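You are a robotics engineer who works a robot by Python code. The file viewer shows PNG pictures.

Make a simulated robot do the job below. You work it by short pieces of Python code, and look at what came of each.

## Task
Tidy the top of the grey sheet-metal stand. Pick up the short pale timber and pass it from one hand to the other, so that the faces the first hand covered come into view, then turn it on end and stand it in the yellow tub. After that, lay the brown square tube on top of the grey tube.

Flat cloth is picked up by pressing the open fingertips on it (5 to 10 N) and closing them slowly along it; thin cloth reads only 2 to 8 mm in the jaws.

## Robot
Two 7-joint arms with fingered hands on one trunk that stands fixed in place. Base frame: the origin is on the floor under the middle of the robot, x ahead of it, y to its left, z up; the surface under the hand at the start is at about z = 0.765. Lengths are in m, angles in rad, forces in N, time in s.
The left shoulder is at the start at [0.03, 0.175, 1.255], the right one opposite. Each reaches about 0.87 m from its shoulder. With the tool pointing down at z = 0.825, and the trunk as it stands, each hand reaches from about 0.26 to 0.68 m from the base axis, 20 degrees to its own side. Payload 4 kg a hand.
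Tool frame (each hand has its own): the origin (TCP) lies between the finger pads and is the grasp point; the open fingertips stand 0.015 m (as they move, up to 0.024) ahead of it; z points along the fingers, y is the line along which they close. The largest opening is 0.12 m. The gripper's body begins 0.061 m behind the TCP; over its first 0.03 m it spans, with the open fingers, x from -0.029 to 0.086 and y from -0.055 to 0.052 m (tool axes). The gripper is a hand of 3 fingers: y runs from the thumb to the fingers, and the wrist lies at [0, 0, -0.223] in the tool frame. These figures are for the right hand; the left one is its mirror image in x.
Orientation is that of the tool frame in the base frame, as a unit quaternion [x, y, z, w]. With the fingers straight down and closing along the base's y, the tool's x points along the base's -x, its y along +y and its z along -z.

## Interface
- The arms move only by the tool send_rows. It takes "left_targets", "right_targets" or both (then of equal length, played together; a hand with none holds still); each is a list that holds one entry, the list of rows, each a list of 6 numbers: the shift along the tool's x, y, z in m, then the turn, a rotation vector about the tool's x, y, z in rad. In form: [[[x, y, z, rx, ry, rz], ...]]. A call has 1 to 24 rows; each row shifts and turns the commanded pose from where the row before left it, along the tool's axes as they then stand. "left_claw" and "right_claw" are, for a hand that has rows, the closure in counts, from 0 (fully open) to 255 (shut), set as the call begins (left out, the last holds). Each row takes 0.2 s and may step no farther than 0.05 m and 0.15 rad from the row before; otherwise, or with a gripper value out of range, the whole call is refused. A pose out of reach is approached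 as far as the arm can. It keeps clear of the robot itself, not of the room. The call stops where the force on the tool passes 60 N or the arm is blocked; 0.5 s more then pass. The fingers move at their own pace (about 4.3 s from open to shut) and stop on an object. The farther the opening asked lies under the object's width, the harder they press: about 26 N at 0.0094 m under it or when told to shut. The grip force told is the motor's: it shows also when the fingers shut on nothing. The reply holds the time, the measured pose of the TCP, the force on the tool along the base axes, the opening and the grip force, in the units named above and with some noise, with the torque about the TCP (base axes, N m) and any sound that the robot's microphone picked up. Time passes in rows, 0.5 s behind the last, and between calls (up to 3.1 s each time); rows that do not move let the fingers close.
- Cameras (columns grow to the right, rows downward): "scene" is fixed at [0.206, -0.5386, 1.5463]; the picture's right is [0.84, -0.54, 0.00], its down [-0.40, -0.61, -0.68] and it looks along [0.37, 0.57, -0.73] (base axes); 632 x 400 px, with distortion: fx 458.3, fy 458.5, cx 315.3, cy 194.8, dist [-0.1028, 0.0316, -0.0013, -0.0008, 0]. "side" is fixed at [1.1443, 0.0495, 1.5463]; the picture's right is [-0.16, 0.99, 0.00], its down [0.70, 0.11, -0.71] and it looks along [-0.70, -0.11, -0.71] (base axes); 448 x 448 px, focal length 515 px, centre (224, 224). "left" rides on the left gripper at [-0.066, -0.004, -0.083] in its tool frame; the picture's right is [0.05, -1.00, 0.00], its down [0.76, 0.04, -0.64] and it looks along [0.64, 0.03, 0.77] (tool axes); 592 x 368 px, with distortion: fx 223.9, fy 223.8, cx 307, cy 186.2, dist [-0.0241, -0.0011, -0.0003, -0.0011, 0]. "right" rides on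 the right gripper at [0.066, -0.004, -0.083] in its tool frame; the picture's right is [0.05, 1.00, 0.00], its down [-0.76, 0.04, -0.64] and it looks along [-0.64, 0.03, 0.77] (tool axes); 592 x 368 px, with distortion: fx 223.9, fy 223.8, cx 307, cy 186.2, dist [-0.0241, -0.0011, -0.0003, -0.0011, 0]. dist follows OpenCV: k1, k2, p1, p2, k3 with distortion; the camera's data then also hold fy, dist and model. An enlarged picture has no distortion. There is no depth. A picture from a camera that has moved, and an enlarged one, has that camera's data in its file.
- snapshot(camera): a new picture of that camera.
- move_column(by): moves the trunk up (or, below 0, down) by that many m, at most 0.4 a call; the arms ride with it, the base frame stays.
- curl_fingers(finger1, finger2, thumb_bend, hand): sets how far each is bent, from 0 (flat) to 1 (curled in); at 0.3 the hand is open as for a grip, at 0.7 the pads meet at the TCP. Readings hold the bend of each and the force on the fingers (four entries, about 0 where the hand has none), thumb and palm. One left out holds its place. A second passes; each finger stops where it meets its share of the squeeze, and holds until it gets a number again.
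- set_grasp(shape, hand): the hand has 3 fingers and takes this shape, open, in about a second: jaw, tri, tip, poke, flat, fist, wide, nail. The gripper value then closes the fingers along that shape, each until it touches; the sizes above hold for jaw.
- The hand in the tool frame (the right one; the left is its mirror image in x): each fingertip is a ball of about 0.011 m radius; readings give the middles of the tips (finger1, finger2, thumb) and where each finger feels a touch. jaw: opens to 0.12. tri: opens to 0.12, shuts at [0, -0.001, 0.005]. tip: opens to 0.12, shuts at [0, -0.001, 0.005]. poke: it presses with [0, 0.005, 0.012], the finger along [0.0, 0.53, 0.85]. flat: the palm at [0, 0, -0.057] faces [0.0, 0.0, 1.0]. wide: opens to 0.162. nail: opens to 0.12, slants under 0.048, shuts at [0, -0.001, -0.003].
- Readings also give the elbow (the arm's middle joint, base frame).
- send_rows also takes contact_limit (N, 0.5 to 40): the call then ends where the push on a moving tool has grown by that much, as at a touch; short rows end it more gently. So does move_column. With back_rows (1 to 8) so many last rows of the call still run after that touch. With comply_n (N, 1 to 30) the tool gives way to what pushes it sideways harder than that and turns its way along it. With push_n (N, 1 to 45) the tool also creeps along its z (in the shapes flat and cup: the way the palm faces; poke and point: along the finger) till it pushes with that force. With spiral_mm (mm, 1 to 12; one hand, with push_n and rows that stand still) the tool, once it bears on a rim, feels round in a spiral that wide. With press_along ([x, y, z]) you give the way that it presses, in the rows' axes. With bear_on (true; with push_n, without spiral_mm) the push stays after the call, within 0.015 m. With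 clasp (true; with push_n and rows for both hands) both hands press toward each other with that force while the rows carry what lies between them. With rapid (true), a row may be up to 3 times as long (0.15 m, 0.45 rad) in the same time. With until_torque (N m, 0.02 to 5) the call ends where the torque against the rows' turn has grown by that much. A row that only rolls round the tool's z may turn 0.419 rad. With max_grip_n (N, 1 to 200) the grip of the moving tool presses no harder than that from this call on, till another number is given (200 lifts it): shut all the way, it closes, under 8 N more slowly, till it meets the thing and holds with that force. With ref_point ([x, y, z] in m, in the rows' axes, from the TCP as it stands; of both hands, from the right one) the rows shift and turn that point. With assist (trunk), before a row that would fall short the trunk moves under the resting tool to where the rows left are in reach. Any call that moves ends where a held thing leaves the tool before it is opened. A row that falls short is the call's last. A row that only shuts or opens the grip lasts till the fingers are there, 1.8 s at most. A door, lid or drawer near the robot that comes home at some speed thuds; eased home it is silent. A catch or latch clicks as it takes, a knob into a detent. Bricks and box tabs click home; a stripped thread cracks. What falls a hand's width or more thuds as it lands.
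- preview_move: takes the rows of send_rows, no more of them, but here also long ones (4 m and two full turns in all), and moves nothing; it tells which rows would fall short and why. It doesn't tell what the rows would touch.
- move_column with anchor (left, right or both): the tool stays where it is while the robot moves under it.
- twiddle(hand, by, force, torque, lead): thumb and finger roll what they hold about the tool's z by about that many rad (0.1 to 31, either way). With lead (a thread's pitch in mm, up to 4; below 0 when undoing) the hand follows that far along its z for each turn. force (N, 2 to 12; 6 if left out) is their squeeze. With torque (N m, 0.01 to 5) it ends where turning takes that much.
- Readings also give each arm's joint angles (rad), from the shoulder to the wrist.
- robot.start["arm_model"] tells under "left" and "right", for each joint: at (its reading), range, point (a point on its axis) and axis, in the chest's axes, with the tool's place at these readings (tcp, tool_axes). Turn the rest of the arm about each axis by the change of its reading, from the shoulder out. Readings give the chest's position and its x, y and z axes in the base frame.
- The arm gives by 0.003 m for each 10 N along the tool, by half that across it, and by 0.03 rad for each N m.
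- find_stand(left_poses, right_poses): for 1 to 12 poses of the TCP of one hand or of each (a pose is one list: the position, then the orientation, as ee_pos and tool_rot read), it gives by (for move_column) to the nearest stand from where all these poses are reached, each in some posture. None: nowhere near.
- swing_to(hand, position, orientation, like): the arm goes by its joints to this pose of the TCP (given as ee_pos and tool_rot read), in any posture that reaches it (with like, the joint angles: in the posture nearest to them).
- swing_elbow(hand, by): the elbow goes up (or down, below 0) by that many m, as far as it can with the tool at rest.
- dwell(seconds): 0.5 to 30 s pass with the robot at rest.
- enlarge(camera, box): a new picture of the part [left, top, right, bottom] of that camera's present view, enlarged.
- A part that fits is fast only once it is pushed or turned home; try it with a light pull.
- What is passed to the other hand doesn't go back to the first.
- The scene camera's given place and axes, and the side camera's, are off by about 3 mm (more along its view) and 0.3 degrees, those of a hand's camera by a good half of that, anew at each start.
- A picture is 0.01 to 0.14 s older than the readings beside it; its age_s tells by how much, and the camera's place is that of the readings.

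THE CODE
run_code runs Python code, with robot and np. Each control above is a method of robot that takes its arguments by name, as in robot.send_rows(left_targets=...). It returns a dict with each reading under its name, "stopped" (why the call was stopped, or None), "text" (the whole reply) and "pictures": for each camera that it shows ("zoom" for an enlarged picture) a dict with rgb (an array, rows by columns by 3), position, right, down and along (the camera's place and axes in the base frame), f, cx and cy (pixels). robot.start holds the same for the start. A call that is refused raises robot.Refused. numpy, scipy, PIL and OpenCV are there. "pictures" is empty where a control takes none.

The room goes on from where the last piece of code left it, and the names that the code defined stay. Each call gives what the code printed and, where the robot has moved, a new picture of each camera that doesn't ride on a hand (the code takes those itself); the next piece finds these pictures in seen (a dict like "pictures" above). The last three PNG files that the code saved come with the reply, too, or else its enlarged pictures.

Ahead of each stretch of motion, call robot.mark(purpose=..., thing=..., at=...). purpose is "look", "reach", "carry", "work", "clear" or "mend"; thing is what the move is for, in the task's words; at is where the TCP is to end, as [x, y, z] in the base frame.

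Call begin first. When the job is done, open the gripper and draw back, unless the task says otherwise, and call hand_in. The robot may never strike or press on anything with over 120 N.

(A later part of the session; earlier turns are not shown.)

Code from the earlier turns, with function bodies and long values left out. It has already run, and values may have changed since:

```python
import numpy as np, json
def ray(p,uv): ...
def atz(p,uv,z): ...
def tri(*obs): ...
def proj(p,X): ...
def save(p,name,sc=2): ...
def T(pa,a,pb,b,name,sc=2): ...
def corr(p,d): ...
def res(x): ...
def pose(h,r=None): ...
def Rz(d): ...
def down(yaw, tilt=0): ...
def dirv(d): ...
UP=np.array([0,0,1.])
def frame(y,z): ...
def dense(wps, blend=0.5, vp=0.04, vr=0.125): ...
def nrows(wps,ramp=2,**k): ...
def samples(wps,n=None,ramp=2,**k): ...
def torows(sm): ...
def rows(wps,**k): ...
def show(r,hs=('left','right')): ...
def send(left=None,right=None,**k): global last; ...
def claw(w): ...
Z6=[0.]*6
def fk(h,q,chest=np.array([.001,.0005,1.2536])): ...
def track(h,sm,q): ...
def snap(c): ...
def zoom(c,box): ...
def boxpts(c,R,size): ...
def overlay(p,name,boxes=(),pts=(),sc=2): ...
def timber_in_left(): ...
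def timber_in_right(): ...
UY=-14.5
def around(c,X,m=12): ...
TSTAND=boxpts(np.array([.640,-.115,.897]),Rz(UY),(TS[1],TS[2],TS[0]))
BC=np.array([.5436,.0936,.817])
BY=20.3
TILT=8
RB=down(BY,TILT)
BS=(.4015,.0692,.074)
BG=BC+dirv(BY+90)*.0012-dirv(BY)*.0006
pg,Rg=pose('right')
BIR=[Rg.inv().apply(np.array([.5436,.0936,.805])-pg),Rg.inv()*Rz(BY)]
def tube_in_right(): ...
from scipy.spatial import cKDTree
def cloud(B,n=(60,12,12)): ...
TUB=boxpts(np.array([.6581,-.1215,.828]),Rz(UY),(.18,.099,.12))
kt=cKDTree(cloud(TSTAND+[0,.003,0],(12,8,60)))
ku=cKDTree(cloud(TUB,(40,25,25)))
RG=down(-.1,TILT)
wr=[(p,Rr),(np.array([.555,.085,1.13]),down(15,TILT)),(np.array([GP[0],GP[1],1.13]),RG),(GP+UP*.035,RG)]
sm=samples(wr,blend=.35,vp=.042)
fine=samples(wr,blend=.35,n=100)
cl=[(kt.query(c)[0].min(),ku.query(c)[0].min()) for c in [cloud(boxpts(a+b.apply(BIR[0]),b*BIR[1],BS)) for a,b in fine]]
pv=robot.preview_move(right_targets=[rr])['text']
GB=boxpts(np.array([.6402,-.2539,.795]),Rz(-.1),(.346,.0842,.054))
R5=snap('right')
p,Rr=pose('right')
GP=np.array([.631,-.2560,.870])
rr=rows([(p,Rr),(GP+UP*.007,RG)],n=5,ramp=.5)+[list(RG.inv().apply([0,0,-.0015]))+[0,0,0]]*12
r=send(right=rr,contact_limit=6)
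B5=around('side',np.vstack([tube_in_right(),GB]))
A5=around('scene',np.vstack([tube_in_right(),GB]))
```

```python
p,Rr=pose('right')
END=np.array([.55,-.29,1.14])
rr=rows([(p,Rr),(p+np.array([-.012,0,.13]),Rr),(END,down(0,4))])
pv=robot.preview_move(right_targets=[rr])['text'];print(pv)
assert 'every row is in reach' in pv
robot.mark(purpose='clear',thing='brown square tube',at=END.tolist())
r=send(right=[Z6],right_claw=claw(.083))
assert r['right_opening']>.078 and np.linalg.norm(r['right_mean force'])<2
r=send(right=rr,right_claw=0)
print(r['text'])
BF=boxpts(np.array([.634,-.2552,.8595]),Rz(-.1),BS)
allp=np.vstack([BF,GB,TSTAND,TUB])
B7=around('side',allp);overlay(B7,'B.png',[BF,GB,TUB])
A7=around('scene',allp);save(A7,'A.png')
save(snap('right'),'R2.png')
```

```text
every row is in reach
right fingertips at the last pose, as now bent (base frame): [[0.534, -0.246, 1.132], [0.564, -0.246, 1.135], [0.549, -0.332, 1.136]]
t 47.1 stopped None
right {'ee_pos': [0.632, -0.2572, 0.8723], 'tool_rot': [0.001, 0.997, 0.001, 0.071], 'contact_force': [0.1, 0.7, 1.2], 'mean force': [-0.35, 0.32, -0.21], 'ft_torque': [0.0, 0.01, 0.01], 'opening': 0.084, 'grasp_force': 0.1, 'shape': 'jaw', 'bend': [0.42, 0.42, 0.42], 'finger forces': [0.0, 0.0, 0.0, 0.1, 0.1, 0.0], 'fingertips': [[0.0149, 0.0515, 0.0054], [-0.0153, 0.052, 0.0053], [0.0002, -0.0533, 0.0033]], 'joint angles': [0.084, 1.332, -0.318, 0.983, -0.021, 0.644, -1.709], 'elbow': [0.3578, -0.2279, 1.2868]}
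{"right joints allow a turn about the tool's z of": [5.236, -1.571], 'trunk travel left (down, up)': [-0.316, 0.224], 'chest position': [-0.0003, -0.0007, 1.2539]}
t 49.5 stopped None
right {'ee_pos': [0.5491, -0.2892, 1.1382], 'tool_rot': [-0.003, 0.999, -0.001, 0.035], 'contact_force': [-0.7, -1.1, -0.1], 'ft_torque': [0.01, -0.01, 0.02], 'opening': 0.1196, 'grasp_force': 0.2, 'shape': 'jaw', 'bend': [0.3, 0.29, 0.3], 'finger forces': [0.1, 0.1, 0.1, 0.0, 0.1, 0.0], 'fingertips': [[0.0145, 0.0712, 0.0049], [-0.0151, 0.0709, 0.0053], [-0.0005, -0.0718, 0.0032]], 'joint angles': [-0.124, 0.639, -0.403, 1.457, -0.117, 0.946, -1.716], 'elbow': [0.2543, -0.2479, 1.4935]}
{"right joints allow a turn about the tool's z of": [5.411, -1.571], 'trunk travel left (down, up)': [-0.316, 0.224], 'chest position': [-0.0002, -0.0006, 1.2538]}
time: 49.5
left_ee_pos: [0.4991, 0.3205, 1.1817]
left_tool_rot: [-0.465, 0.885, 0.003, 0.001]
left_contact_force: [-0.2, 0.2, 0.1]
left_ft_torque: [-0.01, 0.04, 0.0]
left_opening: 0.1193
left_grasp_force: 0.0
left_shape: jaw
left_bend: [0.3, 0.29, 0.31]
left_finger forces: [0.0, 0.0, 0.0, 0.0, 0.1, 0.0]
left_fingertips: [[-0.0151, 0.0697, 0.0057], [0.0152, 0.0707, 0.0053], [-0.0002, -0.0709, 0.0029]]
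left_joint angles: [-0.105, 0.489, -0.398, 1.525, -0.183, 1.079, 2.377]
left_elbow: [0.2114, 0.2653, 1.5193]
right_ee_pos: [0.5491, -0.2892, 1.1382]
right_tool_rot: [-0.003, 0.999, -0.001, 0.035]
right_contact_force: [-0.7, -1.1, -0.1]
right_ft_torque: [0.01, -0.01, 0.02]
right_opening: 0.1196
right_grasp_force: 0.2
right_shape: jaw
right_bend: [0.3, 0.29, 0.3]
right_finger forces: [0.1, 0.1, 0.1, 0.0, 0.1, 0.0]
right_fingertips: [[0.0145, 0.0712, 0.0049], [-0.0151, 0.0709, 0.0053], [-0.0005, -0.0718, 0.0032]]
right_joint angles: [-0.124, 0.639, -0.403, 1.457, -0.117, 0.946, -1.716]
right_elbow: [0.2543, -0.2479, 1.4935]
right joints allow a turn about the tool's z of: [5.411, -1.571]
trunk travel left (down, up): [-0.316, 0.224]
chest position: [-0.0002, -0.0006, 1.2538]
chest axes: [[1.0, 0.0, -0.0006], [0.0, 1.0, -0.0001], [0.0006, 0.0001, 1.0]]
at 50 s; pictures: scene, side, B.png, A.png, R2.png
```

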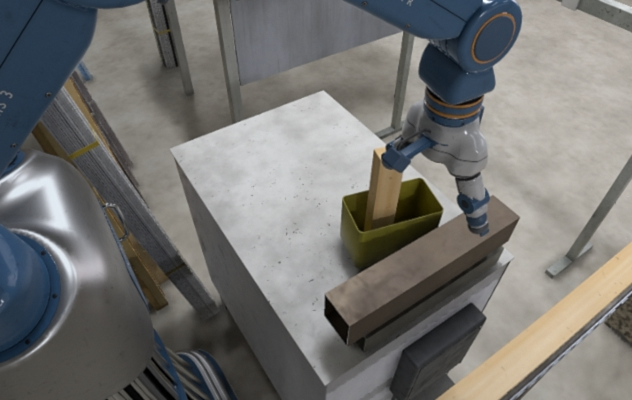

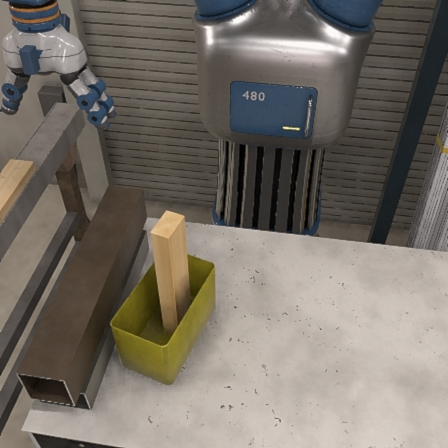

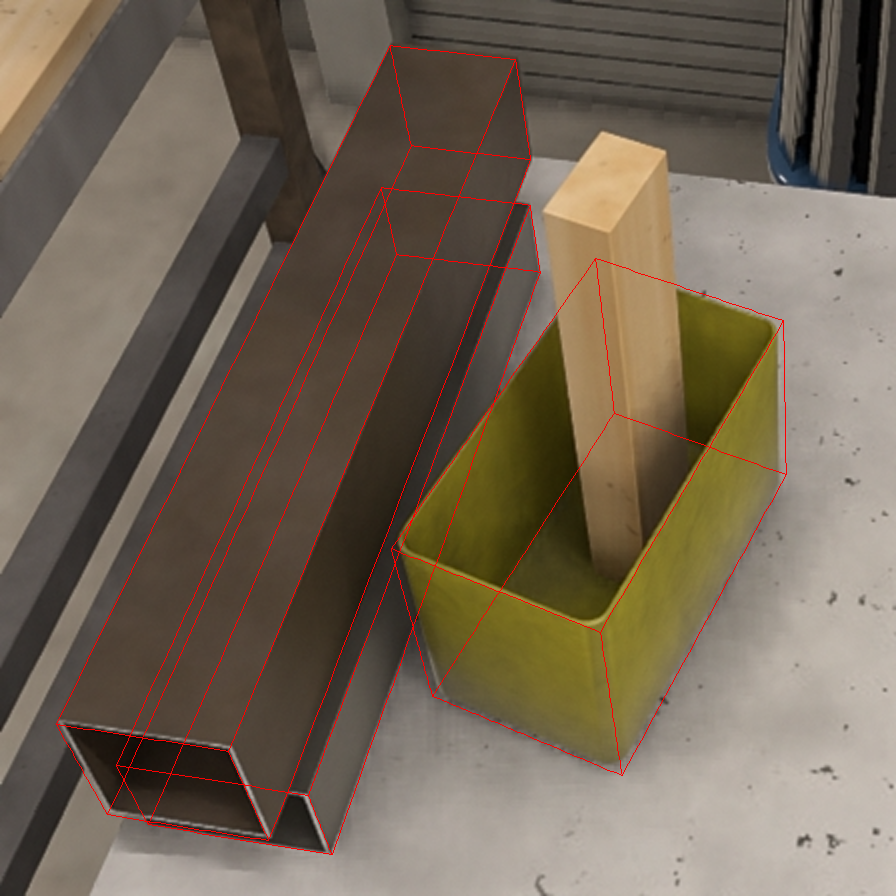

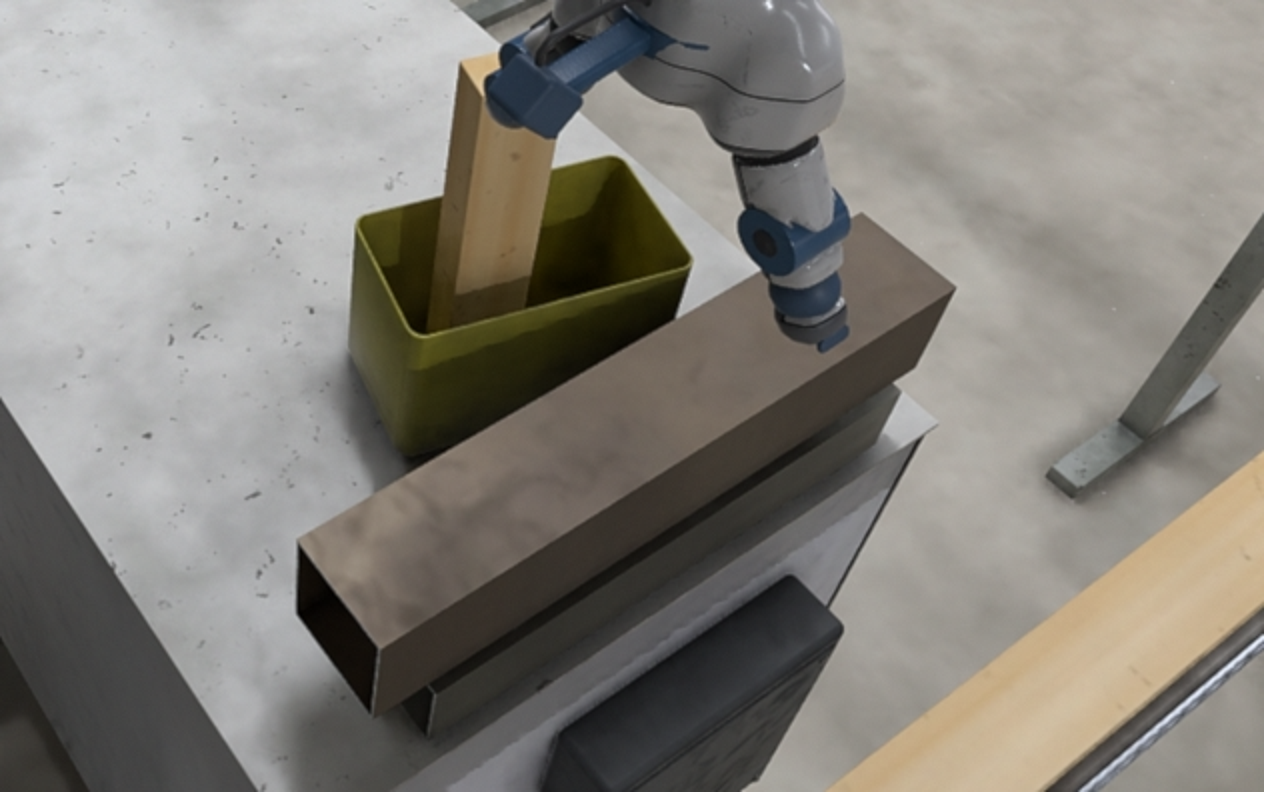

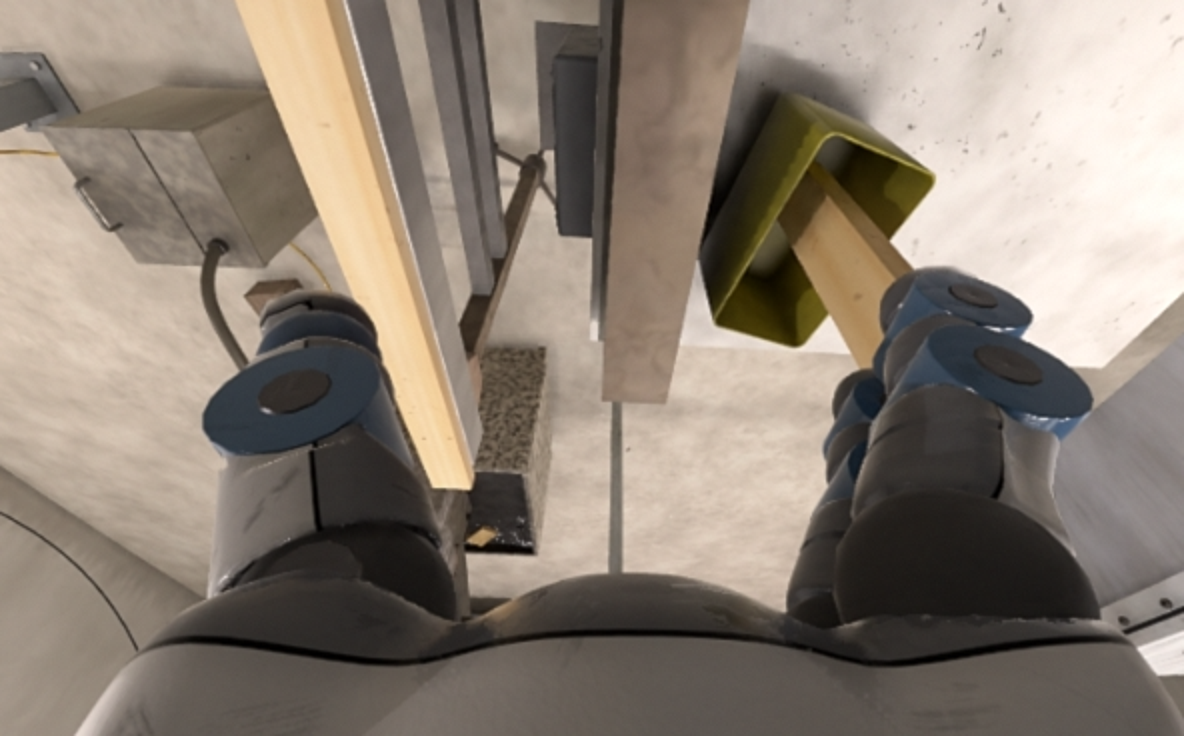

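Request:
hand_in()

```text
Handed in.
```

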